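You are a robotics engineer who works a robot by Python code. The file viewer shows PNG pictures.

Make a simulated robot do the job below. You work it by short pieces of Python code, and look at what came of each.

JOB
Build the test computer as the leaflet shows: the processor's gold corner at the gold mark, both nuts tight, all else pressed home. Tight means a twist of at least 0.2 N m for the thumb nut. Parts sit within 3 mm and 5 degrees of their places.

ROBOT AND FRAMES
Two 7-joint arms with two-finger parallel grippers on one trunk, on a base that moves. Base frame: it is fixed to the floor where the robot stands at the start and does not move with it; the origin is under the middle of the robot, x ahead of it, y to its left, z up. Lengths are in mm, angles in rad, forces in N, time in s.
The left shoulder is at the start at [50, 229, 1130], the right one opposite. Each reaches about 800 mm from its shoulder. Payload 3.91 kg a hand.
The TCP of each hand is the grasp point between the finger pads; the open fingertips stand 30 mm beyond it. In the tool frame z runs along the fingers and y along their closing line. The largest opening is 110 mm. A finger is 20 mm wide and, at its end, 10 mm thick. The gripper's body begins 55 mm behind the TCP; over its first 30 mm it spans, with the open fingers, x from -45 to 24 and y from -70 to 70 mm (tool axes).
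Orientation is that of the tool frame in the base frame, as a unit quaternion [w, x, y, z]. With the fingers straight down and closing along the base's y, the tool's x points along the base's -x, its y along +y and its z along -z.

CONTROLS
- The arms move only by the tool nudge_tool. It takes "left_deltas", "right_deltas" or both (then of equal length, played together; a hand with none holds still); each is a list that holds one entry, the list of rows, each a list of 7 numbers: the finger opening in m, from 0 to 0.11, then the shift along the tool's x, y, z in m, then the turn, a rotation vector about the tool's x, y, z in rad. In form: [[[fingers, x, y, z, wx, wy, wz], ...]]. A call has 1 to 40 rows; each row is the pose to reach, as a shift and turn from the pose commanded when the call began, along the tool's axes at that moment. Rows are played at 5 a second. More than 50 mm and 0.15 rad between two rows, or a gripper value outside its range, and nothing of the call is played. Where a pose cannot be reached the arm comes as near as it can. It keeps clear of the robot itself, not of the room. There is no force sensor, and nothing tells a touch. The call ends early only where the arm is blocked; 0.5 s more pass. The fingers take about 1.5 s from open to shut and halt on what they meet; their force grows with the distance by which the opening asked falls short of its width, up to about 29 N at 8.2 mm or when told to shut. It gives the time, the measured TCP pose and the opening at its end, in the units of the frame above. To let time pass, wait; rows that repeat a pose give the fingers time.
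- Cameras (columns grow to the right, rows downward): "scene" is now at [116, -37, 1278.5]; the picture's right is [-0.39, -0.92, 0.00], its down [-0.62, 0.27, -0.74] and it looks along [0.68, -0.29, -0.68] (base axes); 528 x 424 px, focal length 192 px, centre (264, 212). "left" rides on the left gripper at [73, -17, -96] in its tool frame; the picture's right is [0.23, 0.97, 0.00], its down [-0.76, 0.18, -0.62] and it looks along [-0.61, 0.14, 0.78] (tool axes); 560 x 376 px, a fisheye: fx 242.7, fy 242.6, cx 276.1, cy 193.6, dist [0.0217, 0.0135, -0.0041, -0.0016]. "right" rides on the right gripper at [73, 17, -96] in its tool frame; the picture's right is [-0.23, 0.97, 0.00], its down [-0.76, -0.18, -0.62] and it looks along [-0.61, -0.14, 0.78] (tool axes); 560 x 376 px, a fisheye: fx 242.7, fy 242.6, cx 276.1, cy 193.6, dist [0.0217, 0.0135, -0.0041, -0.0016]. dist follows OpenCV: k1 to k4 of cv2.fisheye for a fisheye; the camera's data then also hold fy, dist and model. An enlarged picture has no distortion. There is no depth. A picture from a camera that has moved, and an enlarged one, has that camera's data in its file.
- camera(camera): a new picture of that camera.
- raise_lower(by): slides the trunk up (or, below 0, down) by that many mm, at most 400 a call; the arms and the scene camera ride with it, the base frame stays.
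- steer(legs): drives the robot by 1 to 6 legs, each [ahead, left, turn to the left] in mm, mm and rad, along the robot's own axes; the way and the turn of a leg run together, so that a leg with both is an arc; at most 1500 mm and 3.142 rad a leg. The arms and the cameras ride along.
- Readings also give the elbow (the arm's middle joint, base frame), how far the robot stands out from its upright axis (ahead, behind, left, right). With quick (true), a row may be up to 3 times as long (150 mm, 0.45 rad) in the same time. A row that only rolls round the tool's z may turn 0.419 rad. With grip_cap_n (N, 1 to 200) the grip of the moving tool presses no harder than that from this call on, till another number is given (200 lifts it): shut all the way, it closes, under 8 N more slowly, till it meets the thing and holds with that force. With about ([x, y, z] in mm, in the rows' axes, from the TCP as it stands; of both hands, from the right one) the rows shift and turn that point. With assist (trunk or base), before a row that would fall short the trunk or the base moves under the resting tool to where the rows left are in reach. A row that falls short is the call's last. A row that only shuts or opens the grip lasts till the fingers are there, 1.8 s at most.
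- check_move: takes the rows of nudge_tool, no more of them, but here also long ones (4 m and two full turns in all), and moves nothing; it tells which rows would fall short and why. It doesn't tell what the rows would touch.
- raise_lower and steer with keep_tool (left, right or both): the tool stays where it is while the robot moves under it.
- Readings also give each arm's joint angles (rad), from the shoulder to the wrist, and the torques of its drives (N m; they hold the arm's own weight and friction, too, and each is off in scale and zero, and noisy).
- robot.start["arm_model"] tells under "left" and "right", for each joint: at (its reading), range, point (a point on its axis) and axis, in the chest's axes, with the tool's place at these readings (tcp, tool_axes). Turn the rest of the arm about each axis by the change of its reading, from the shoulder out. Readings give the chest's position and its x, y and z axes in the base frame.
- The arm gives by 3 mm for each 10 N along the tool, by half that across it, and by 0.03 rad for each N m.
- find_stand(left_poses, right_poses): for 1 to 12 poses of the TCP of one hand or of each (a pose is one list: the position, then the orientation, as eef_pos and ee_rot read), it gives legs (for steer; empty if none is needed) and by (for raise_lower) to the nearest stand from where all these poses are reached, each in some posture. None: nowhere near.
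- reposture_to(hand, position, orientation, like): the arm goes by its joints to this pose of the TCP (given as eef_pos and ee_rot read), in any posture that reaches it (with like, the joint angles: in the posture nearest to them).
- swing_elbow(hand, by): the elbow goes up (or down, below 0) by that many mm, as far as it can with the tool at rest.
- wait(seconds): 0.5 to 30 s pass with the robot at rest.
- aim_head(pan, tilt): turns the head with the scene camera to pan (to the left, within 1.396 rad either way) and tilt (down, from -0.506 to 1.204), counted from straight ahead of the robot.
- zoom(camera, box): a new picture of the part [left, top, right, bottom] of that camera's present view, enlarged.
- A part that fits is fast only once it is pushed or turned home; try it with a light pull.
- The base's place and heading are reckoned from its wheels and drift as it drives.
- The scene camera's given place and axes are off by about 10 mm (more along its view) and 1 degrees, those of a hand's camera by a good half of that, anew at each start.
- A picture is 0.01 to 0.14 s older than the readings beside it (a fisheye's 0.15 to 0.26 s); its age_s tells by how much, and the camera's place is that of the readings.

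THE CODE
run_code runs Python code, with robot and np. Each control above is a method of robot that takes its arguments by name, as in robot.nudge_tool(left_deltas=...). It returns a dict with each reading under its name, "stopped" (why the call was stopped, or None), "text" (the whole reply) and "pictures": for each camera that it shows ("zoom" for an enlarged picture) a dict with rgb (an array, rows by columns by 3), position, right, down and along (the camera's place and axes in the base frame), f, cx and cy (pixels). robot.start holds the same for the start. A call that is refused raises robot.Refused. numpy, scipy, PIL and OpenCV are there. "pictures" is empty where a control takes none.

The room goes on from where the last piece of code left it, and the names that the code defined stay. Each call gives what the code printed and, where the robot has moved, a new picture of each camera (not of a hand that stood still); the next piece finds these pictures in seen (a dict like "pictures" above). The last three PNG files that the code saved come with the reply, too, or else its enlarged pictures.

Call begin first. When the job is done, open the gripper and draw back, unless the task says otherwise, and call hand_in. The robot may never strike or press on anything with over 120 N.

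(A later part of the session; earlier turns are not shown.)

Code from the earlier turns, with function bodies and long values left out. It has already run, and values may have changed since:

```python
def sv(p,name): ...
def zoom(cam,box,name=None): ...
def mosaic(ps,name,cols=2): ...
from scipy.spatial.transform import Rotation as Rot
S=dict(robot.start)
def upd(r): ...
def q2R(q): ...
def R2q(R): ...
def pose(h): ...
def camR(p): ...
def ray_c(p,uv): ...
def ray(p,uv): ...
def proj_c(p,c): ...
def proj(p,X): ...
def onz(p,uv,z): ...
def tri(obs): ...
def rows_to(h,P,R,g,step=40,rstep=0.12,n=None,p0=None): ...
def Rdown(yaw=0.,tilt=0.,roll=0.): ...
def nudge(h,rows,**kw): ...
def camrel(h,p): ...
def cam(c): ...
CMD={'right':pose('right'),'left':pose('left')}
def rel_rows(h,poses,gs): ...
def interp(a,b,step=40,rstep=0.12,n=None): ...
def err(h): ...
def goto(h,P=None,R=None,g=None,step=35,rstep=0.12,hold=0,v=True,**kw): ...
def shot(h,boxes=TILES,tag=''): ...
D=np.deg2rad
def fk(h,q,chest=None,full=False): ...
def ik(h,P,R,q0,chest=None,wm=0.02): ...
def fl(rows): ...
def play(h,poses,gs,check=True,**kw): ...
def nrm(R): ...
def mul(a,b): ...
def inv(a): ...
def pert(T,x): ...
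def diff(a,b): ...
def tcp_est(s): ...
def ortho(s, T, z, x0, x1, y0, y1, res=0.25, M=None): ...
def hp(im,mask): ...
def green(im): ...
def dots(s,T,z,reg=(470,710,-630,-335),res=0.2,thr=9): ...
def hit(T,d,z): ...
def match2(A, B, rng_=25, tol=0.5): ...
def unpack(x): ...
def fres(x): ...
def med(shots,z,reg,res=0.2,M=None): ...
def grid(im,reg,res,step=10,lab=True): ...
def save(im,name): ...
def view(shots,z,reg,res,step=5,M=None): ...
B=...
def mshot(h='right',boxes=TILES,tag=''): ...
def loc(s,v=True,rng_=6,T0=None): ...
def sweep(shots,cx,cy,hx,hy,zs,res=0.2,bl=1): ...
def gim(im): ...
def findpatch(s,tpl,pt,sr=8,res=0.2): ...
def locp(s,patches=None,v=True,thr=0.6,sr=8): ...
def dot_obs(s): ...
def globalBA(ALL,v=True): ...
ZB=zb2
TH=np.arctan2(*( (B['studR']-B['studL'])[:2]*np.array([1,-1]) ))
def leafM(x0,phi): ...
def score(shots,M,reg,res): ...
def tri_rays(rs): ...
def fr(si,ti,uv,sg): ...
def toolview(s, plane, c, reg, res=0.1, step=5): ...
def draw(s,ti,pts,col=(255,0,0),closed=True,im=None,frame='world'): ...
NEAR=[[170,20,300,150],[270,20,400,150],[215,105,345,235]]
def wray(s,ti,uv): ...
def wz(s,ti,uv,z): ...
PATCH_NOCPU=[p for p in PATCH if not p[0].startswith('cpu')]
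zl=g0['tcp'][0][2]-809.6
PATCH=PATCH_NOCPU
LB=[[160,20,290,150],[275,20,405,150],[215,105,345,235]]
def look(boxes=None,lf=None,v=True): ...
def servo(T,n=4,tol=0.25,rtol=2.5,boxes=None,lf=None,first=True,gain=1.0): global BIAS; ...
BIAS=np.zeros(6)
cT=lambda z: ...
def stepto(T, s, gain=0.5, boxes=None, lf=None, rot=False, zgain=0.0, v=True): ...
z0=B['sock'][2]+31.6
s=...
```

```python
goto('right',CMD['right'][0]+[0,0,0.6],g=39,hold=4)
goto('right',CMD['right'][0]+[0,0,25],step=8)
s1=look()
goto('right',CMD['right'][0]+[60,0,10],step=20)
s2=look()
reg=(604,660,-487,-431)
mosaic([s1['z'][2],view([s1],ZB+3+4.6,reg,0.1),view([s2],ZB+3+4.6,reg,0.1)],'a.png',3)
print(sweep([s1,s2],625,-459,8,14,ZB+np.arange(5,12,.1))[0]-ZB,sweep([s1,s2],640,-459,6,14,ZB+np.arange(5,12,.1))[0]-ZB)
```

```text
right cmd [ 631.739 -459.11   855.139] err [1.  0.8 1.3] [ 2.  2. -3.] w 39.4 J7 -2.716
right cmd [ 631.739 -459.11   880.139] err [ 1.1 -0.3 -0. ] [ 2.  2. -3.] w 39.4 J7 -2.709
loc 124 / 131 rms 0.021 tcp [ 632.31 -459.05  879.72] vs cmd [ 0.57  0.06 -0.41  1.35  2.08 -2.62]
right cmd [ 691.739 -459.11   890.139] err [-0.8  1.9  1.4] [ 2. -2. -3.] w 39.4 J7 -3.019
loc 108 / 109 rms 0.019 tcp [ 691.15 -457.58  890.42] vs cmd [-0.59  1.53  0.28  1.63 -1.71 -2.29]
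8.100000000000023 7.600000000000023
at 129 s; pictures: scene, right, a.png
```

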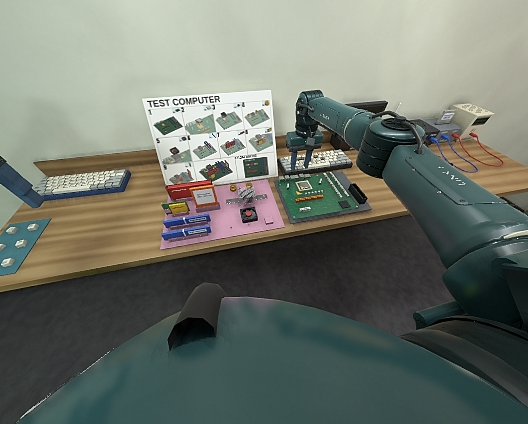

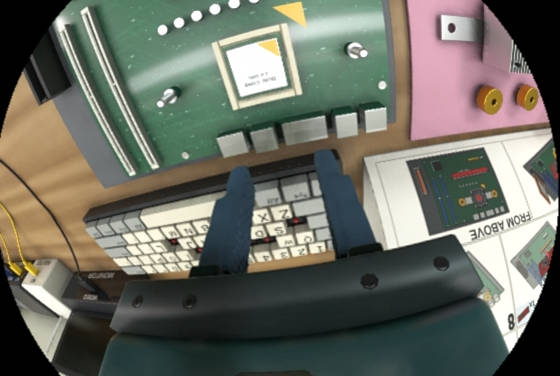

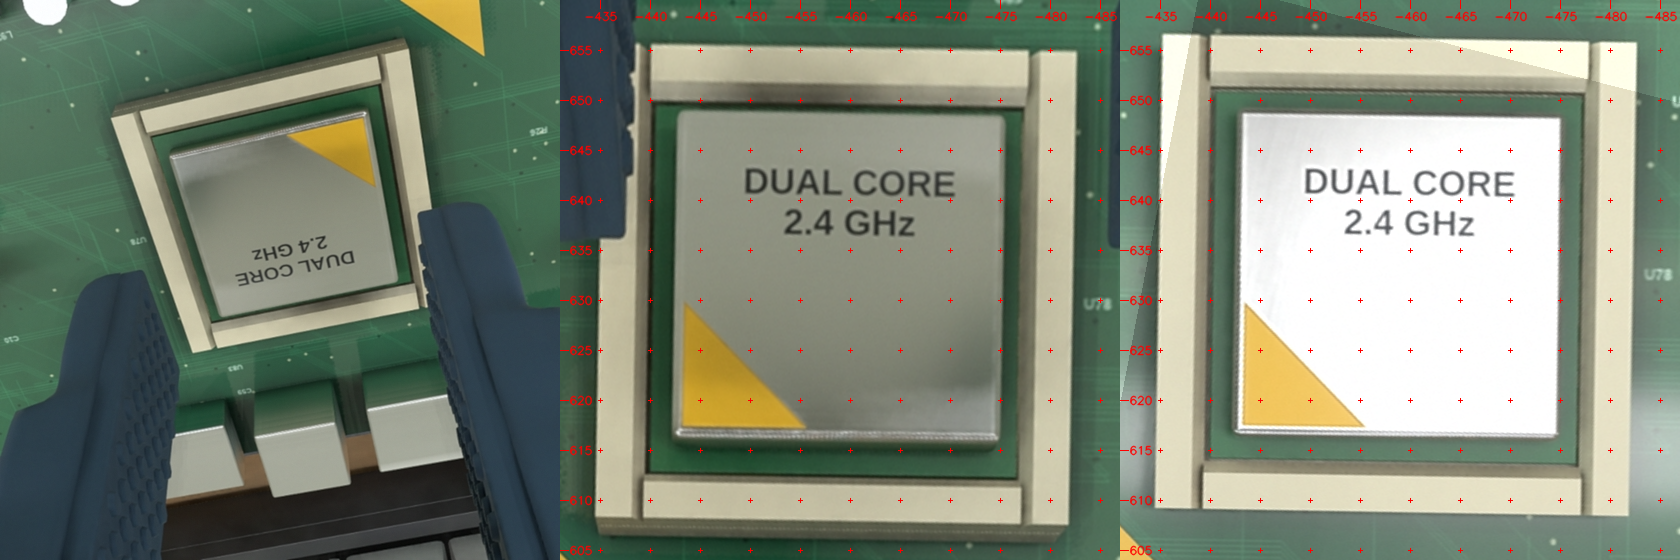

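```python
ztop=ZB+7.6
goto('right',[632.8,-458.8,ztop+30+15],Rdown(TH),g=2,hold=3)
goto('right',[632.8,-458.8,ztop+30+1],step=6); s=look()
goto('right',[632.8,-458.8,ztop+30-4],step=2.5); s=look(); print(S['right_joint torques'])
goto('right',[632.8,-458.8,ztop+30+30],step=10)
goto('right',[632.8,-440,925],g=70)
HS=np.array([627.4,-246.75,843.0]); hyaw=D(-2.4)
goto('right',[HS[0],HS[1],925],Rdown(hyaw))
s=mshot(boxes=NEAR+[[130,100,260,230],[330,90,460,220]]); locp(s,sr=3)
mosaic(s['z'],'a.png',3)
```

```text
right cmd [ 632.8   -458.8    872.276] err [ 0.5 -1.3  1.5] [-0.  0.  3.] w 1.5 J7 -2.71
right cmd [ 632.8   -458.8    858.276] err [-0.8 -0.8 -0.1] [-2.  2.  3.] w 0.1 J7 -2.716
loc 118 / 120 rms 0.019 tcp [ 632.21 -458.85  858.23] vs cmd [-0.59 -0.05 -0.04 -0.47  1.9   2.45]
right cmd [ 632.8   -458.8    853.276] err [-0.1 -0.5  4.3] [-2.  0.  3.] w 0.1 J7 -2.721
loc 114 / 119 rms 0.019 tcp [ 633.47 -459.13  856.81] vs cmd [ 0.67 -0.33  3.54 -1.5   0.28  0.51]
[17.99, -0.69, 2.91, 0.28, 0.1, -0.35, -0.01]
right cmd [ 632.8   -458.8    887.276] err [ 2.1  0.8 -0.6] [0. 2. 3.] w 0.1 J7 -2.709
right cmd [ 632.8 -440.   925. ] err [ 0.3  0.2 -1.3] [-2.  0.  3.] w 52.4 J7 -2.655
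right cmd [ 627.4  -246.75  925.  ] err [ 1.2 -0.2 -0.2] [ 2. -2. -0.] w 70.0 J7 -2.334
locp 6 res [0.02 0.04 0.05 0.01 0.03 0.09] tcp [ 627.9 -247.2  925.1] vs cmd [ 0.5 -0.4  0.1  3.8 -2.8 -0. ] vs est [-0.5 -0.4 -1.1 -0.5  0.8 -0.7]
at 138 s; pictures: scene, right, a.png
```

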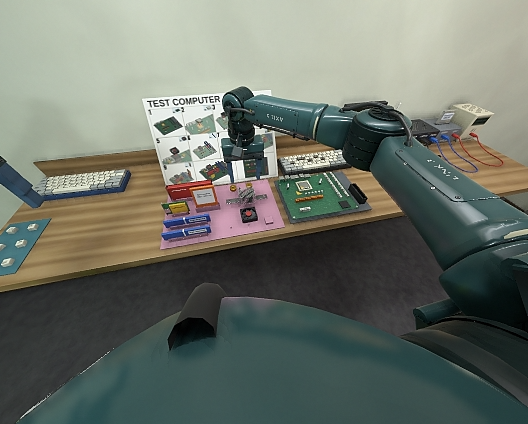

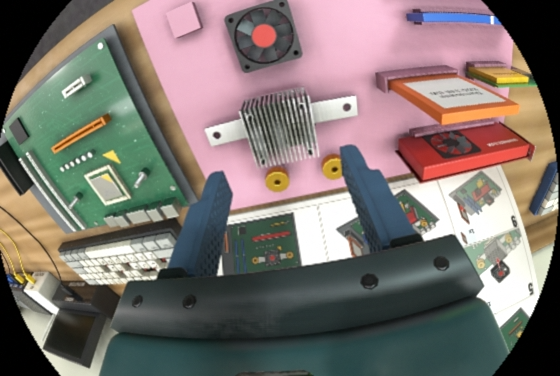

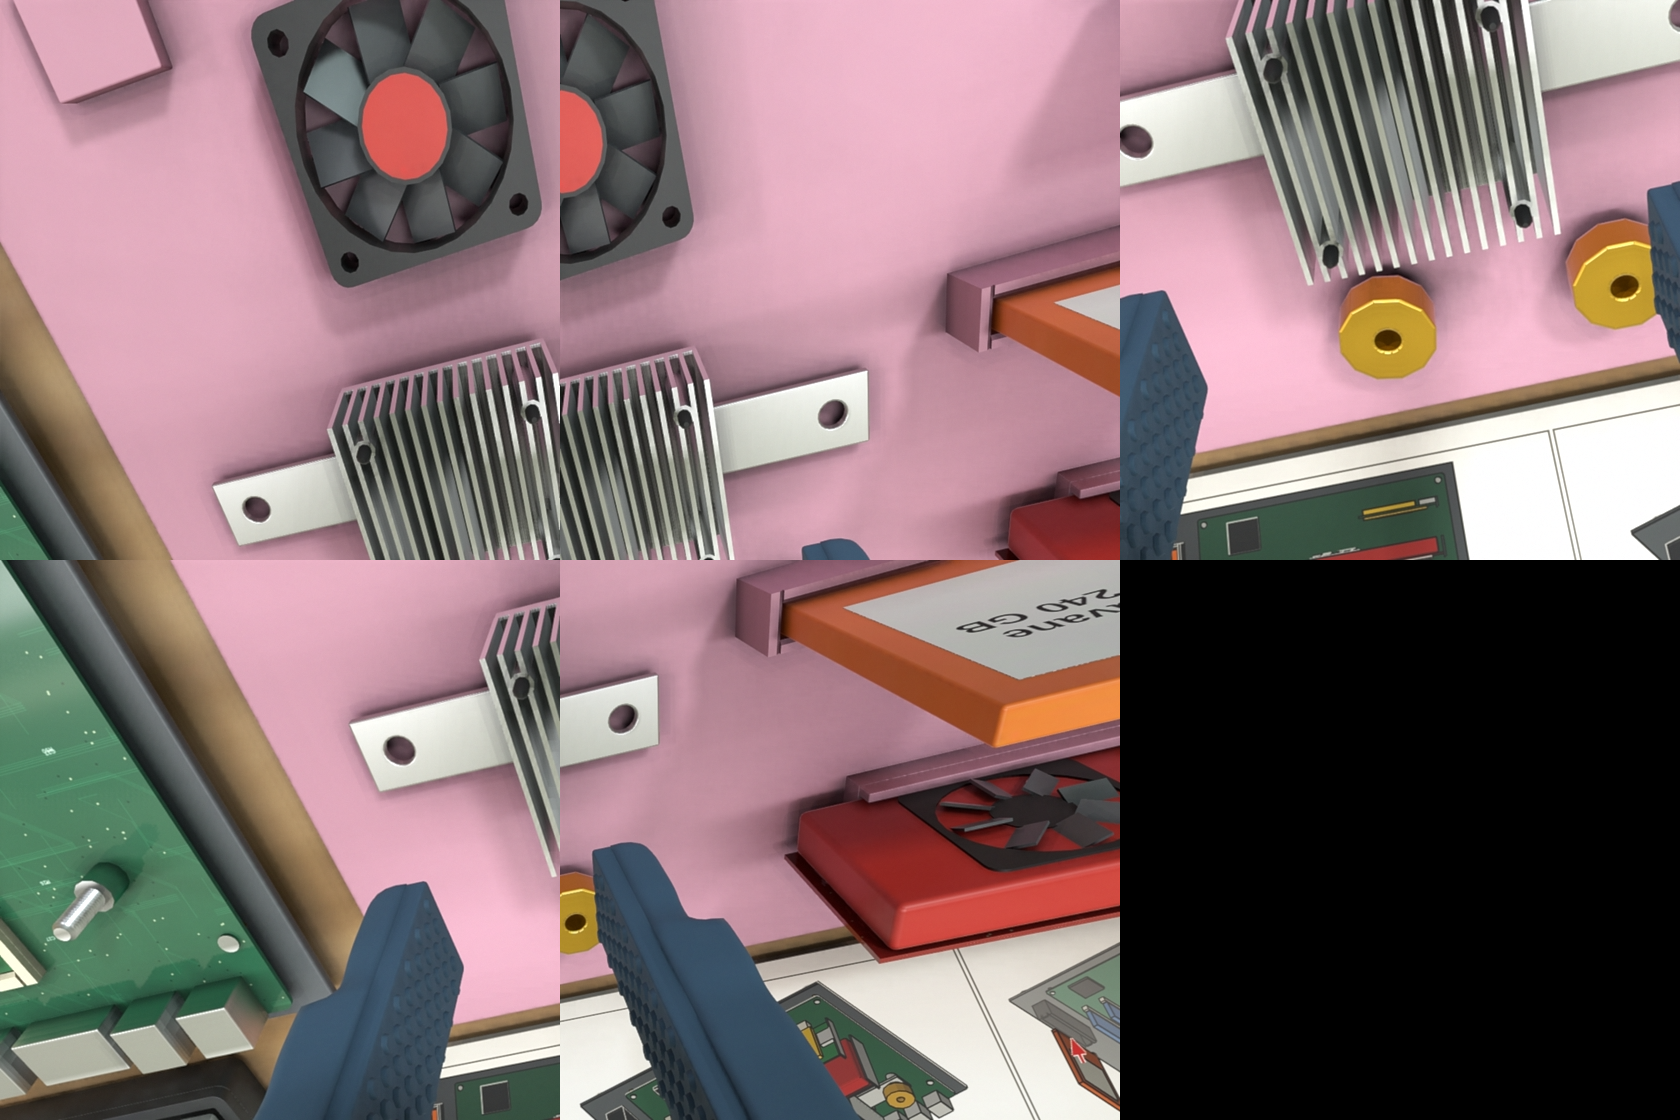

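```python
W5=NEAR+[[130,100,260,230],[330,90,460,220]]
lp=lambda s,v=True: locp(s,v=v,sr=3)
goto('right',[HS[0]-0.3,HS[1]+0.2,880],Rdown(hyaw),g=66,step=20)
s=look(W5,lp)
s=stepto((np.array([HS[0],HS[1],851.]),Rdown(hyaw)),s,boxes=W5,lf=lp)
goto('right',g=40,hold=6,grip_cap_n=200)
g0=look(W5,lp); print(g0['w'])
zh=g0['tcp'][0][2]-810.7
goto('right',CMD['right'][0]+[0,0,20],step=8)
HB=[[150,110,280,240],[285,80,415,210]]
s=mshot(boxes=HB); print(s['w'])
mosaic([toolview(g0,'z',zh,(-20,20,-80,80),0.125),toolview(s,'z',zh,(-20,20,-80,80),0.125)],'a.png',1)
```

```text
right cmd [ 627.1  -246.55  880.  ] err [0.5 0.8 0. ] [ 4. -4. -0.] w 66.1 J7 -2.339
locp 6 res [0.02 0.07 0.08 0.02 0.07 0.08] tcp [ 626.7 -246.   879.7] vs cmd [-0.4  0.6 -0.3  3.4 -1.9  0.2] vs est [-0.3  0.  -1.2 -0.1  0.8  0.4]
e [ 0.27 -0.11 -0.17  2.92 -0.74  0.12] z 850.83 cmdz 851.00 tq [23.6, -0.09, 3.63, 0.82] w 66.1
right cmd [ 627.43  -246.943  851.   ] err [0.4 0.4 0.2] [ 4. -4. -0.] w 53.6 J7 -2.356
locp 5 res [0.02 0.08 0.11 0.11 0.14] tcp [ 627.7 -246.8  850.9] vs cmd [ 0.3  0.1 -0.1  3.8 -0.9  1. ] vs est [ 0.2 -0.  -0.8  0.7  1.5  1.1]
53.6
right cmd [ 627.43  -246.943  871.   ] err [-0.4  0.9 -1.3] [ 4. -2. -0.] w 53.6 J7 -2.346
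53.6
at 145 s; pictures: scene, right, a.png
```

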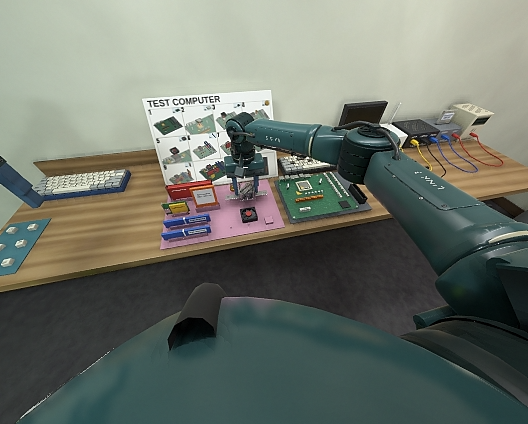

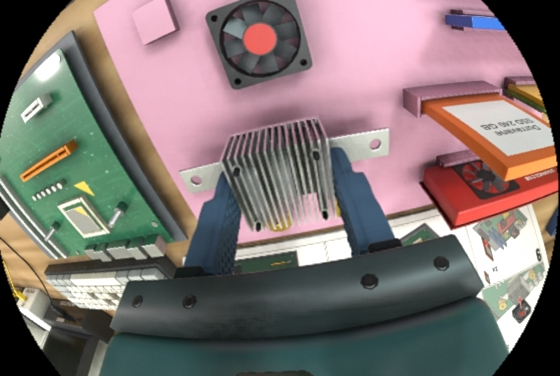

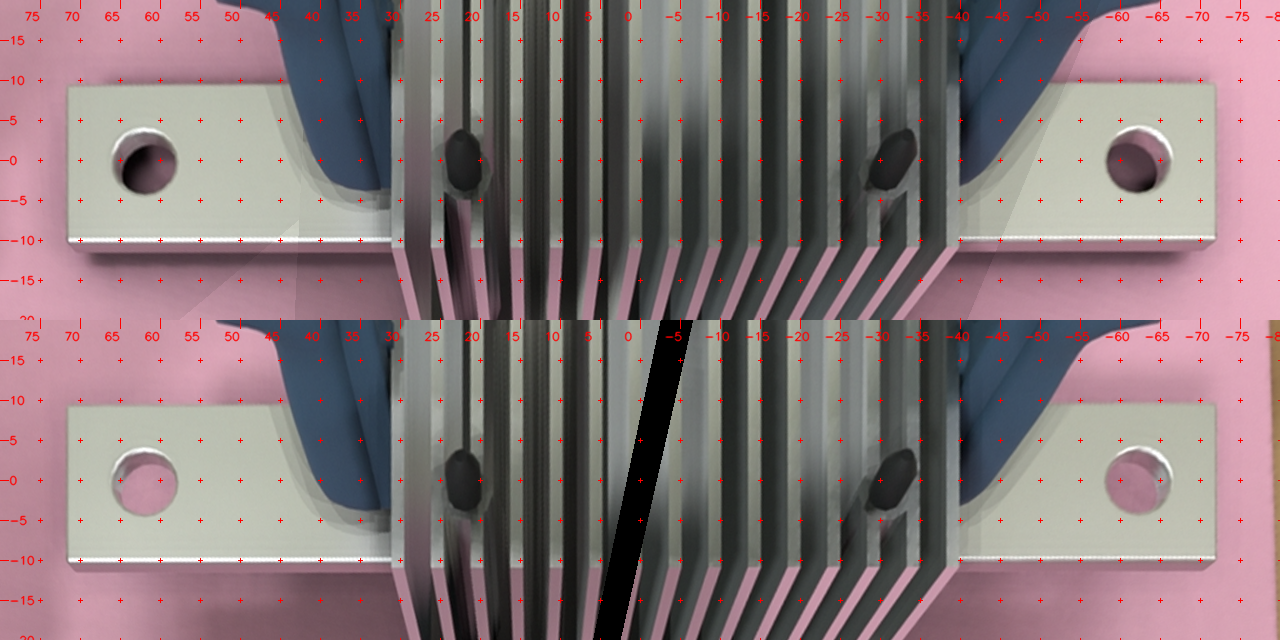

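```python
PATCH=[p for p in PATCH if not p[0].startswith('hole')]
goto('right',CMD['right'][0]+[0,0,55],step=20)
hT=lambda z:(np.array([632.85+0.15,-458.8+0.17,z]),Rdown(TH+0.001))
goto('right',[632.5,-458.6,925],hT(0)[1])
goto('right',[632.5,-458.6,898],step=12)
LB2=LB[:2]+HB
s=look(LB2)
s=stepto(hT(893),s,boxes=LB2)
s=stepto(hT(890.5),s,boxes=LB2)
mosaic(s['z'][2:],'a.png')
```

```text
right cmd [ 627.43  -246.943  926.   ] err [ 0.7 -0.6  0.7] [ 4. -4. -0.] w 53.6 J7 -2.332
right cmd [ 632.5 -458.6  925. ] err [1.2 0.5 0. ] [-2. -2.  0.] w 53.6 J7 -2.7
right cmd [ 632.5 -458.6  898. ] err [ 1.1 -0.1 -0.7] [-2. -2.  0.] w 53.6 J7 -2.7
loc 134 / 137 rms 0.018 tcp [ 633.41 -457.57  897.92] vs cmd [ 0.91  1.03 -0.08 -3.71 -0.54  0.46]
e [ 0.26 -0.12  0.18 -3.75 -0.49  0.22] z 893.18 cmdz 893.00 tq [24.53, -0.39, 4.44, 0.39] w 53.6
e [-0.62  0.14 -0.14 -3.59 -0.63  0.36] z 890.36 cmdz 890.50 tq [24.11, 0.18, 4.5, -0.11] w 53.6
at 151 s; pictures: scene, right, a.png
```

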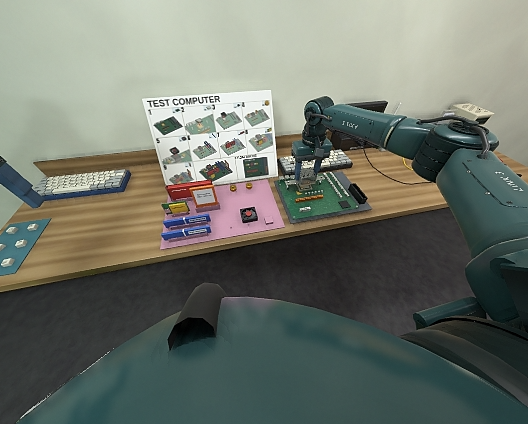

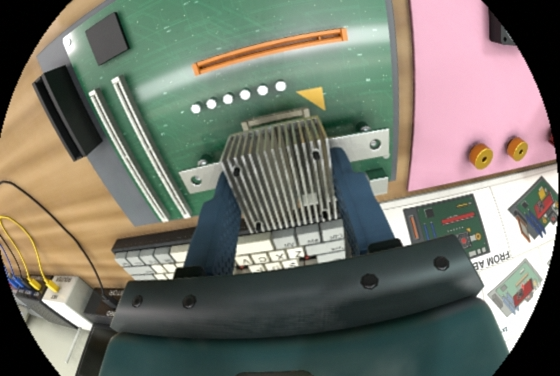

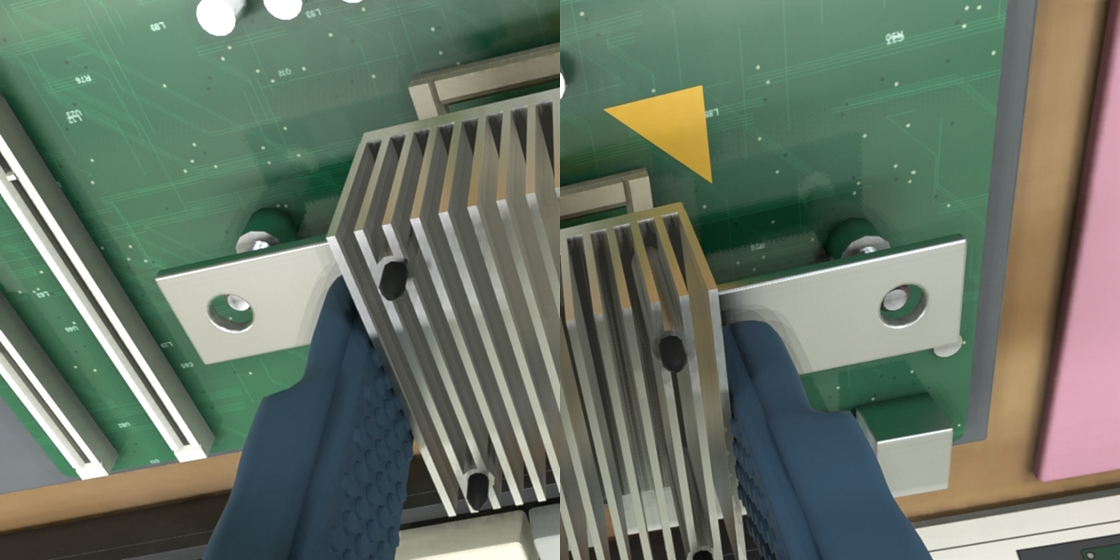

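```python
for z in (886,880,875,872.3):
    s=stepto(hT(z),s,boxes=LB2,gain=0.35)
    if s['tcp'][0][2]-z>1.5 and z>874: print('held up'); break
mosaic(s['z'][2:]+[toolview(s,'z',zh,(-20,20,-80,-10),0.125),toolview(s,'z',zh,(-20,20,10,80),0.125)],'a.png')
```

```text
e [-0.52  0.05 -0.65 -3.51 -0.67  0.42] z 885.35 cmdz 886.00 tq [24.65, -0.07, 4.55, 0.47] w 53.6
e [-0.24 -0.12 -0.59 -3.61 -0.46  0.45] z 879.41 cmdz 880.00 tq [24.86, 0.43, 4.46, 0.44] w 53.6
e [-0.14 -0.85  0.3  -3.5  -0.64  0.31] z 875.30 cmdz 875.00 tq [24.29, -0.19, 4.72, 0.43] w 53.6
e [-0.06 -0.83  1.07 -3.58 -0.6   0.56] z 873.37 cmdz 872.30 tq [24.25, 0.26, 4.31, 0.64] w 53.6
at 156 s; pictures: scene, right, a.png
```

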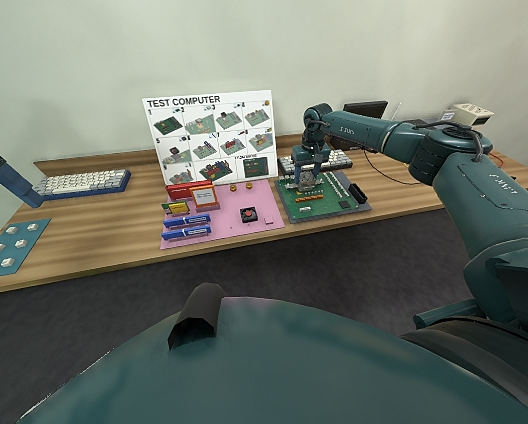

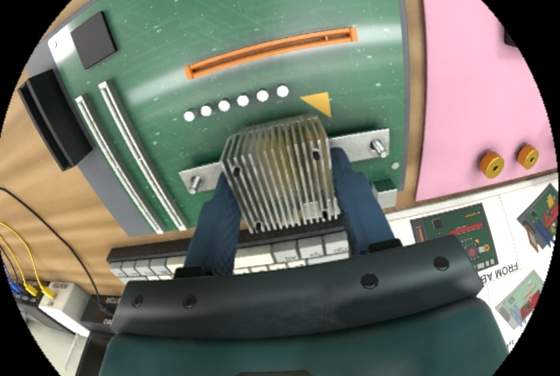

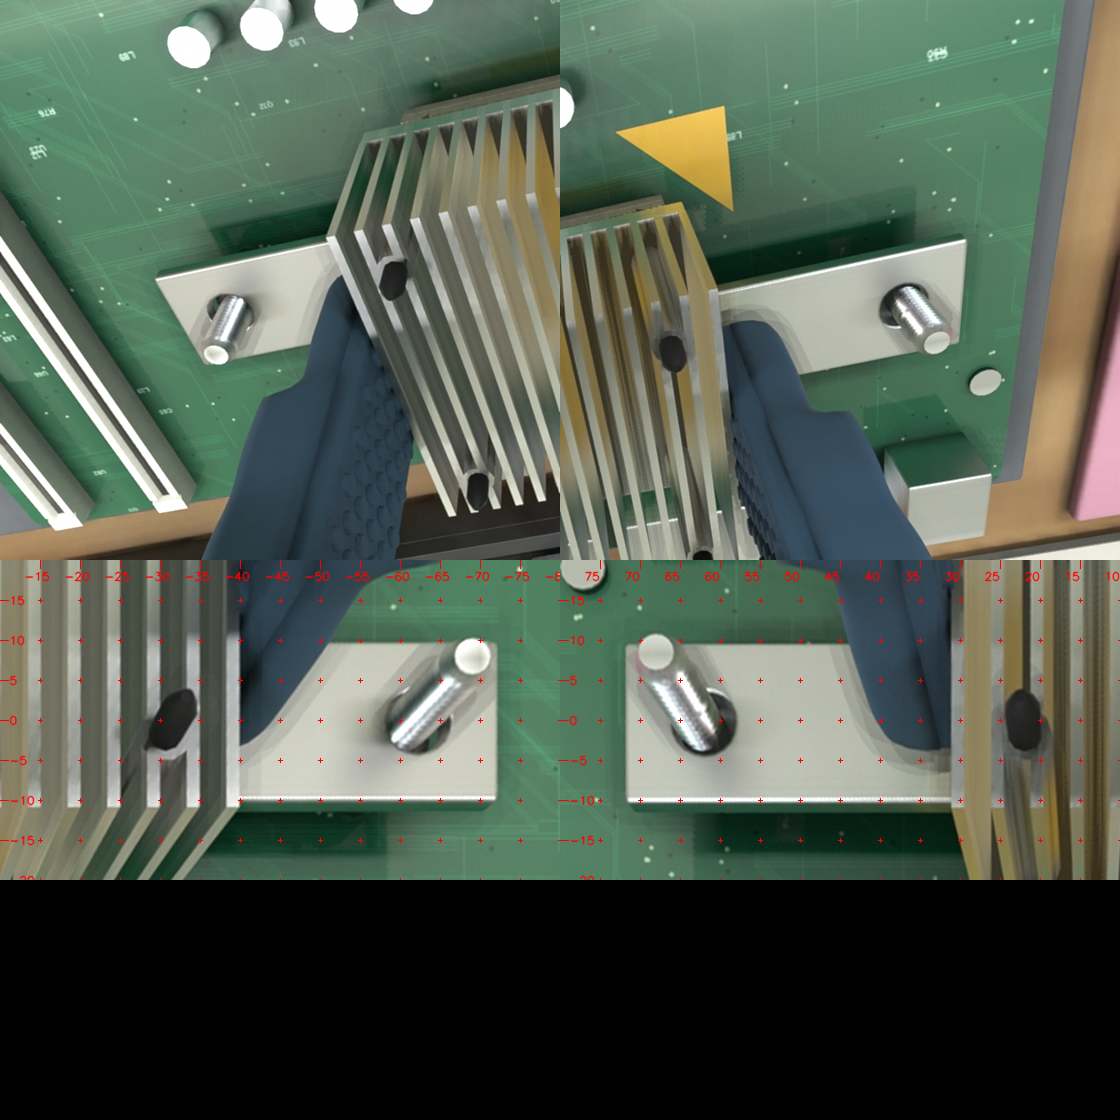

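```python
s=stepto(hT(873.8),s,boxes=LB2,gain=0.5)
if abs(diff(s['tcp'],hT(873))[1])>0.5: s=stepto(hT(873.6),s,boxes=LB2,gain=0.5)
s=stepto(hT(870.5),s,boxes=LB2,gain=0)
goto('right',CMD['right'][0]+[0,0,2.5])
goto('right',g=66,hold=4)
goto('right',CMD['right'][0]+[0,0,45],step=15)
s1=look(LB2+[LB[2]])
goto('right',[640,-458,930],Rdown(D(-90)))
s2=look(LB+[[215,0,345,100]])
for nm,cx,cy in (('bar',633.9,-390),('bar',631.7,-527)): print(nm,sweep([s1,s2],cx,cy,12,4,np.arange(828,838,.1))[0])
print('top',sweep([s1,s2],613,-479,6,6,np.arange(860,870,.1))[0])
mosaic([view([s1],833.1,(615,650,-535,-382),0.125),view([s2],865.3,(600,665,-535,-382),0.125)],'a.png',1)
```

```text
e [-0.85 -0.79  0.71 -3.67 -0.94 -0.4 ] z 874.51 cmdz 873.80 tq [24.27, -0.17, 4.4, 0.4] w 53.6
e [-0.49  0.23  1.06 -3.53 -0.61  0.57] z 874.66 cmdz 873.60 tq [24.46, 0.49, 4.62, 0.24] w 53.6
e [-0.41 -0.04  2.39 -2.04 -1.29  0.66] z 872.89 cmdz 870.50 tq [21.12, 0.4, 3.56, 0.55] w 53.6
right cmd [ 633.15  -457.985  873.   ] err [ 0.3 -0.8 -0.3] [-2. -2.  0.] w 53.6 J7 -2.705
right cmd [ 633.15  -457.985  873.   ] err [ 0.2 -0.9 -0.3] [-2. -2.  0.] w 65.2 J7 -2.707
right cmd [ 633.15  -457.985  918.   ] err [1.5 0.5 0.5] [-2. -2.  0.] w 65.2 J7 -2.697
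loc 153 / 160 rms 0.020 tcp [ 633.11 -457.65  917.98] vs cmd [-0.04  0.34 -0.02 -3.42 -0.86  0.12]
right cmd [ 640. -458.  930.] err [ 0.2 -1.5 -1.1] [-0.  3.  0.] w 65.2 J7 -1.173
loc 122 / 123 rms 0.022 tcp [ 639.88 -458.62  929.67] vs cmd [-0.12 -0.62 -0.33  1.27  2.74  2.64]
bar 832.8000000000011
bar 832.9000000000011
top 865.0000000000011
at 167 s; pictures: scene, right, a.png
```

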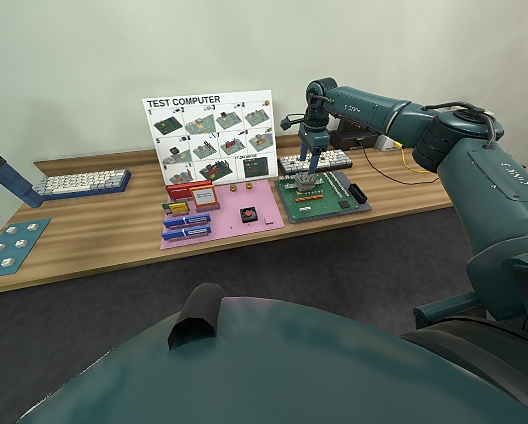

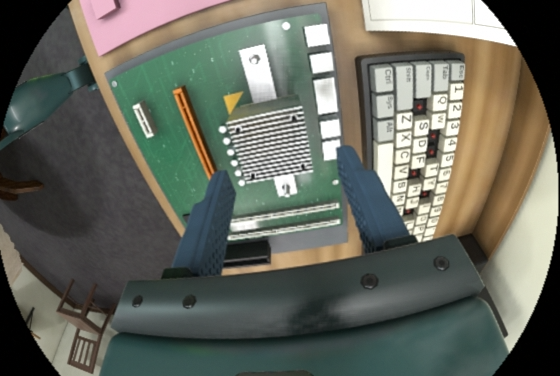

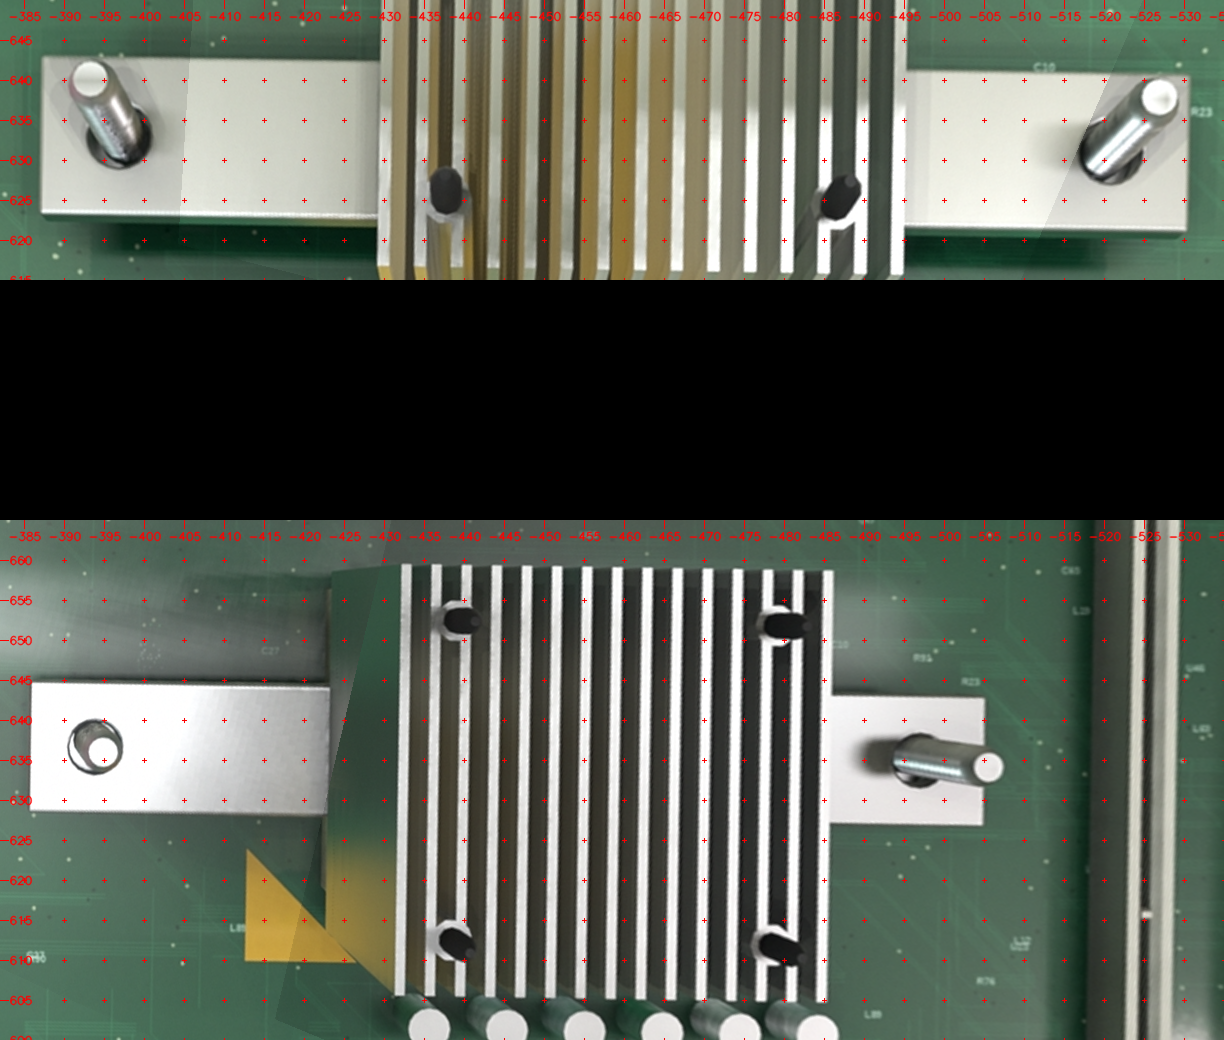

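```python
N1=np.array([686.55,-266.1,821.8]); n1y=D(-13.4)
goto('right',[660,-330,930],Rdown(n1y),g=36)
goto('right',[N1[0],N1[1],900]); goto('right',[N1[0],N1[1],865],step=15)
NB=[[215,105,345,235],[90,110,220,240],[90,10,220,140]]
s=look(NB)
mosaic(s['z']+[view([s],821.8,(658,714,-294,-238),0.1)],'a.png')
```

```text
right cmd [ 660. -330.  930.] err [-0.5 -0.3  1.1] [ 0. -0.  3.] w 35.7 J7 -2.363
right cmd [ 686.55 -266.1   900.  ] err [-1.5 -2.  -1. ] [ 2. -0. -3.] w 35.7 J7 -2.559
Traceback (most recent call last):
  File "code43", line 4, in <module>
    goto('right',[N1[0],N1[1],900]); goto('right',[N1[0],N1[1],865],step=15)
                                     ~~~~^^^^^^^^^^^^^^^^^^^^^^^^^^^^^^^^^^^
  File "code8", line 29, in goto
    r=play(h,ps,[g]*len(ps),**kw)
  File "code13", line 9, in play
    if 'every row is in reach' not in c['text']: raise RuntimeError(c['text'])
                                                 ^^^^^^^^^^^^^^^^^^^^^^^^^^^^^
RuntimeError: right hand would fall short: row 2, 3 (row 2: the arm is stretched; short by 6.0 mm and 0.0 rad; the last pose is in reach with the trunk moved by -50.0 mm; with assist the robot looks for a place from which the rows are in reach)
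at 171 s; pictures: scene, right
```

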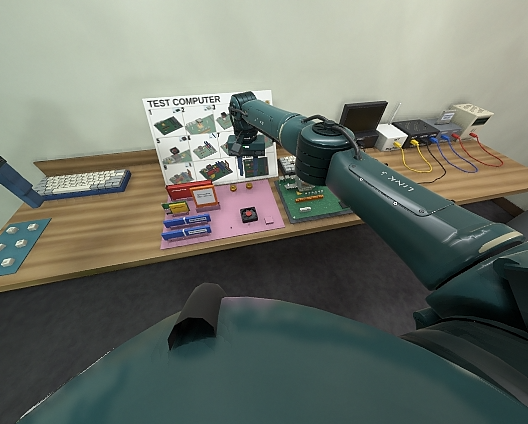

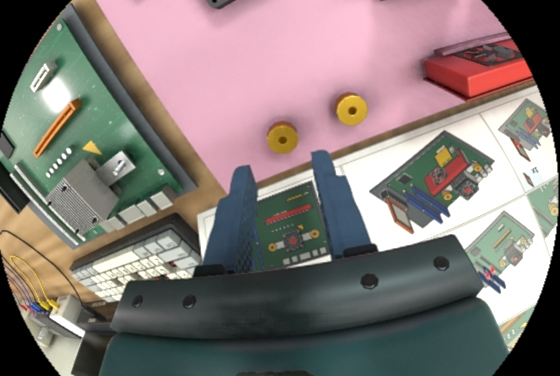

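```python
goto('right',[660,-300,960]); goto('right',[480,-500,980],Rdown(D(-30)))
r=upd(robot.steer(legs=[[100,40,0]])); print(r['text'])
r=upd(robot.wait(seconds=1))
CMD['right']=pose('right'); CMD['left']=pose('left')
CH=(np.array(S['chest position']),np.array(S['chest axes']))
```

```text
right cmd [ 660. -300.  960.] err [-1.6  0.6  1.6] [-0. -2. -3.] w 35.7 J7 -2.328
right cmd [ 480. -500.  980.] err [-0.5  1.1 -2.3] [ 0. -6. -2.] w 35.7 J7 -1.932
t: 175.6
left_eef_pos: [548.4, 221.4, 1081.2]
left_ee_rot: [0.001, -0.002, 1.0, 0.0]
left_gripper_width: 109.9
left_joint angles: [1.826, 1.192, -1.449, 1.827, -1.382, 1.89, -2.468]
left_joint torques: [14.32, -1.69, 5.55, -0.48, -0.07, 0.01, 0.03]
left_elbow: [313.9, 382.6, 1175.2]
right_eef_pos: [579.2, -459.0, 978.3]
right_ee_rot: [0.002, 0.26, 0.966, 0.0]
right_gripper_width: 35.7
right_joint angles: [1.597, 1.154, -1.499, 1.833, -1.539, 1.658, -1.934]
right_joint torques: [15.23, -0.58, 4.77, 0.07, -0.02, -0.02, 0.0]
right_elbow: [334.9, -631.4, 1141.6]
trunk travel left (down, up): [-356.0, 147.0]
robot x, y, heading: [136.9, -127.8, 0.002]
stands out: [488.0, 295.0, 573.0, 568.0]
chest position: [138.1, -128.0, 1137.1]
chest axes: [[1.0, 0.0043, 0.0003], [-0.0043, 1.0, 0.0001], [-0.0003, -0.0001, 1.0]]
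head pan, tilt: [-0.248, 0.848]
at 177 s; pictures: scene, right, left
```

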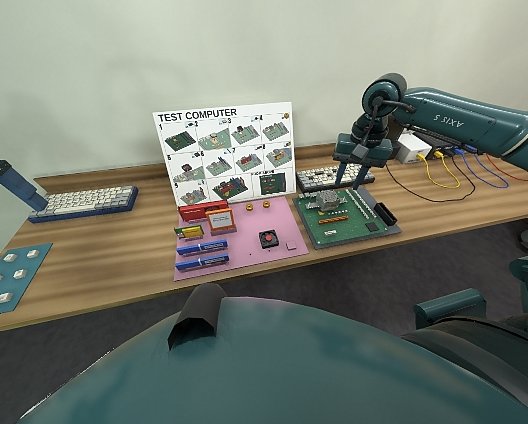

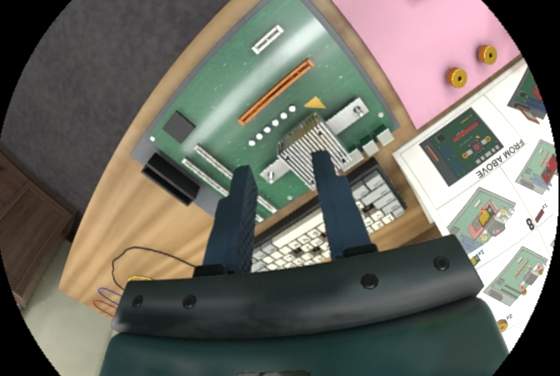

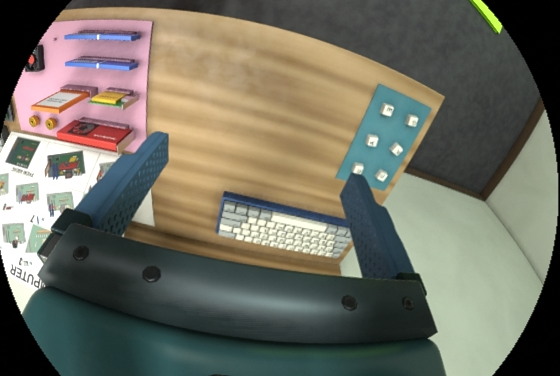

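```python
WOFF=np.zeros(6)
def tcp_est(s):
    f=fk(s['h'],s['q'],s['chest']); m=s['meas']; return pert(pert(m,0.4*diff(f,m)),WOFF)
def err(h):
    d=diff(pert(pose(h),WOFF),CMD[h]); return d[:3],d[3:]
ee=[];ec=[]
for P,yw in (([600,-459,950],-30),([620,-400,940],-60),([600,-520,940],-20),([590,-420,940],-100),([620,-380,940],-20)):
    goto('right',P,Rdown(D(yw)),v=False); s=look(); ee.append(diff(s['tcp'],tcp_est(s))); ec.append(diff(s['tcp'],s['cmd']))
print(np.round(ee,1)); print(np.mean(ee,0),np.mean(ec,0))
```

```text
loc 183 / 187 rms 0.017 tcp [ 599.36 -458.18  949.44] vs cmd [-0.64  0.82 -0.56 -0.23 -2.74 -1.98]
loc 115 / 116 rms 0.024 tcp [ 619.31 -399.4   940.95] vs cmd [-0.69  0.6   0.95 -3.35  0.89  1.37]
loc 171 / 174 rms 0.018 tcp [ 599.01 -520.07  940.58] vs cmd [-0.99 -0.07  0.58  1.64 -0.78  3.42]
loc 132 / 137 rms 0.020 tcp [ 589.21 -418.81  938.94] vs cmd [-0.79  1.19 -1.06  0.85 -0.79  0.16]
loc 100 / 101 rms 0.017 tcp [ 619.44 -379.17  939.58] vs cmd [-0.56  0.83 -0.42  1.22  3.06 -0.21]
[[ 0.7  1.1  0.5 -0.3  0.5 -0.9]
 [-0.1  0.5  0.   2.  -1.3 -0.1]
 [-0.1  0.7  0.9 -0.1 -0.3 -0. ]
 [ 0.   0.7 -0.3  0.9 -0.5 -1. ]
 [-0.4  0.6 -0.7  0.2  0.6 -1.7]]
[ 0.007  0.719  0.073  0.53  -0.205 -0.741] [-0.733  0.674 -0.103  0.027 -0.07   0.551]
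at 189 s; pictures: scene, right, 586_zoom.png, 587_zoom.png, 588_zoom.png
```

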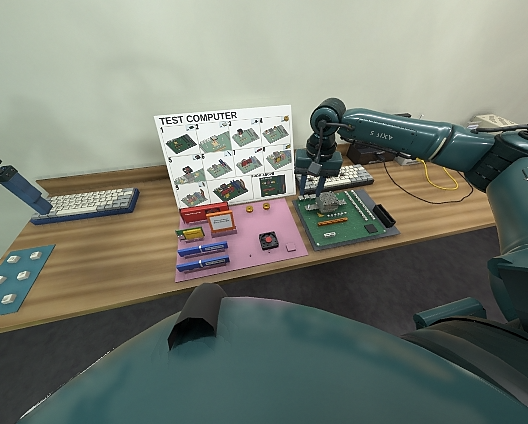

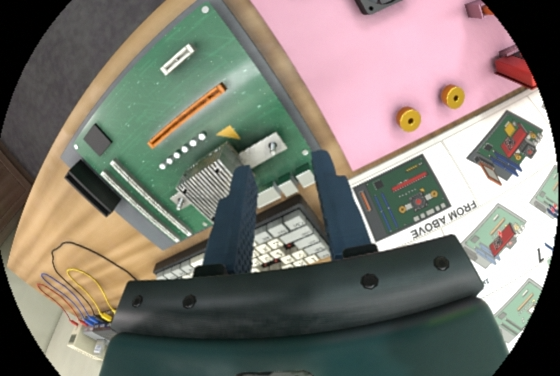

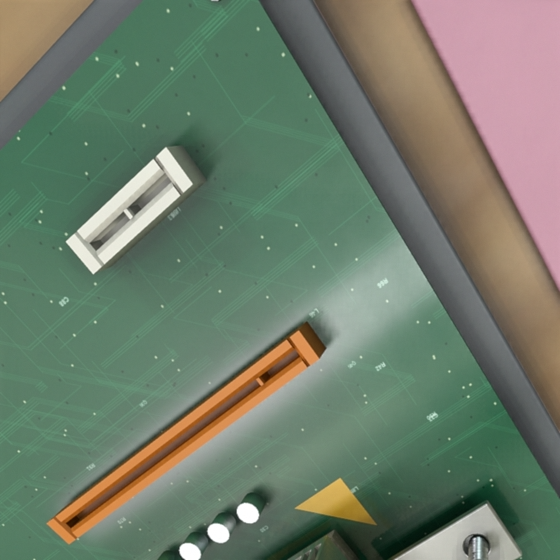

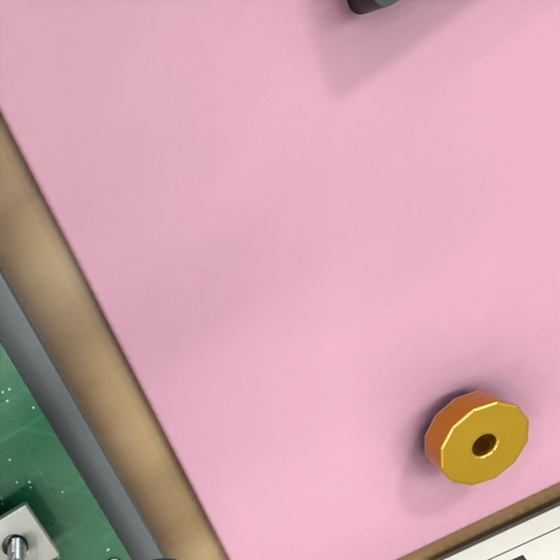

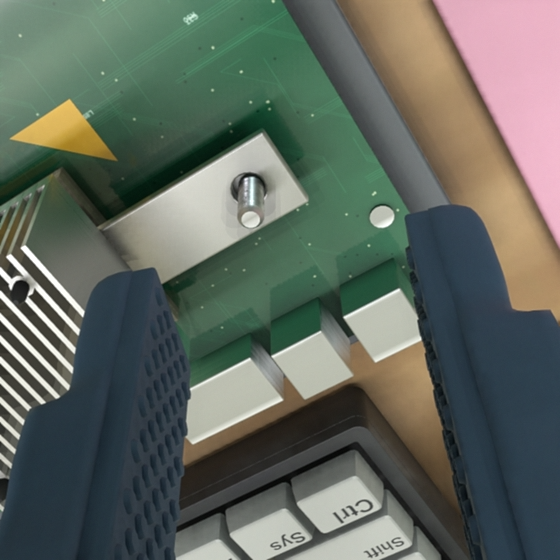

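```python
WOFF=np.array([0,0.7,0,0,0,-0.5]); CMD['right']=pert(CMD['right'],np.array([-0.73,0.67,-0.1,0,0,0.5]))
goto('right',[N1[0],N1[1],900],Rdown(n1y),g=36); goto('right',[N1[0],N1[1],860],step=15)
NB=[[215,105,345,235],[60,110,190,240],[90,10,220,140]]
s=mshot(boxes=NB); loc(s)
mosaic(s['z']+[view([s],821.8,(658,714,-294,-238),0.1)],'a.png')
```

```text
right cmd [ 686.55 -266.1   900.  ] err [-2.4 -0.1  1.2] [ 2. -0.  1.] w 35.7 J7 -2.058
right cmd [ 686.55 -266.1   860.  ] err [0.2 0.6 0.3] [ 2. -2.  3.] w 35.7 J7 -2.079
loc 42 / 43 rms 0.025 tcp [ 687.08 -266.63  858.69] vs cmd [ 0.53 -0.53 -1.31  3.67 -1.12  0.96]
at 192 s; pictures: scene, right, a.png
```

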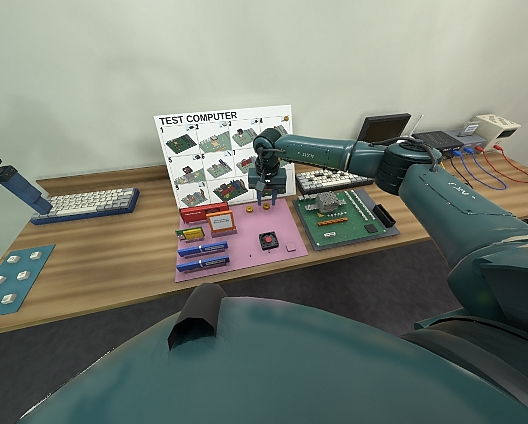

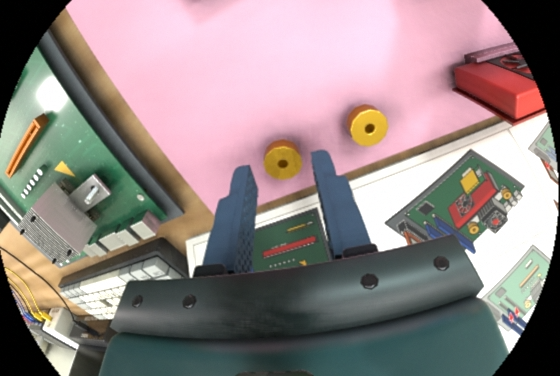

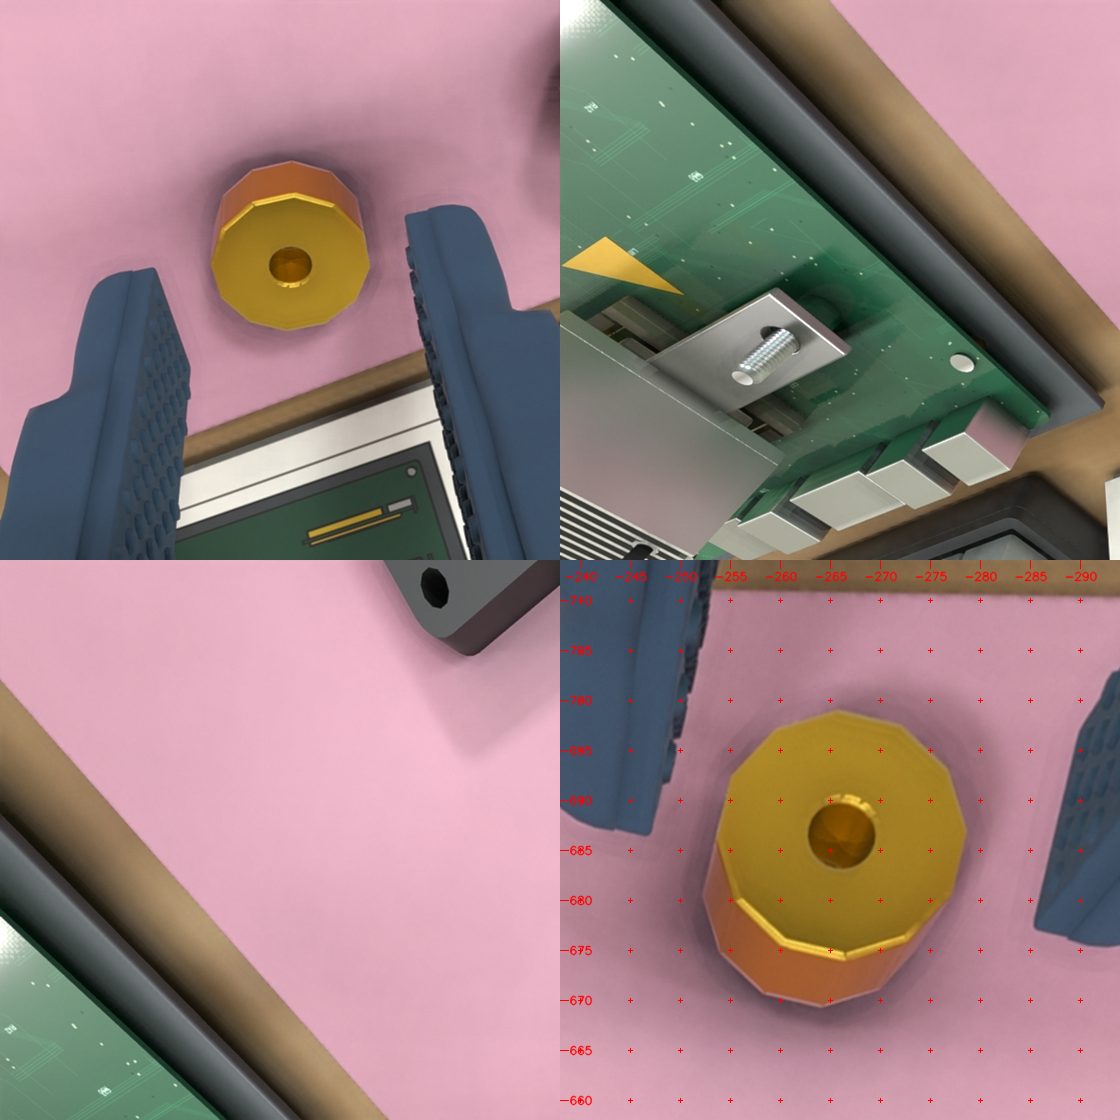

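```python
nT=(np.array([N1[0],N1[1],839.5]),Rdown(n1y))
NB=[[215,105,345,235],[60,110,190,240],[50,40,180,170]]
s=stepto((nT[0]+[0,0,5],nT[1]),s,boxes=NB,gain=0.5)
s=stepto(nT,s,boxes=NB,gain=0.4)
goto('right',g=10,hold=6)
g0=look(NB); print(g0['w']); zn=g0['tcp'][0][2]-821.8
goto('right',CMD['right'][0]+[0,0,20],step=8)
s=mshot(boxes=NB[:1]); print(s['w'],zn)
mosaic([toolview(g0,'z',zn,(-20,20,-20,20),0.07),toolview(s,'z',zn,(-20,20,-20,20),0.07)],'a.png',2)
```

```text
e [ 0.45 -0.59 -0.65  3.51 -0.76  0.93] z 843.85 cmdz 844.50 tq [22.85, 0.13, 4.31, 0.67] w 35.7
e [ 0.5  -0.49 -0.44  3.68 -1.36  0.96] z 839.06 cmdz 839.50 tq [21.95, 0.23, 4.47, 0.74] w 35.7
right cmd [ 686.102 -265.601  839.5  ] err [-0.5 -0.4 -0.3] [ 4. -0.  3.] w 22.7 J7 -2.087
loc 45 / 45 rms 0.013 tcp [ 686.99 -266.57  839.09] vs cmd [ 0.89 -0.97 -0.41  3.67 -1.6   1.21]
22.7
right cmd [ 686.102 -265.601  859.5  ] err [-0.5  0.2 -1.5] [ 4. -2.  3.] w 22.7 J7 -2.077
22.7 17.293821231796528
at 198 s; pictures: scene, right, a.png
```

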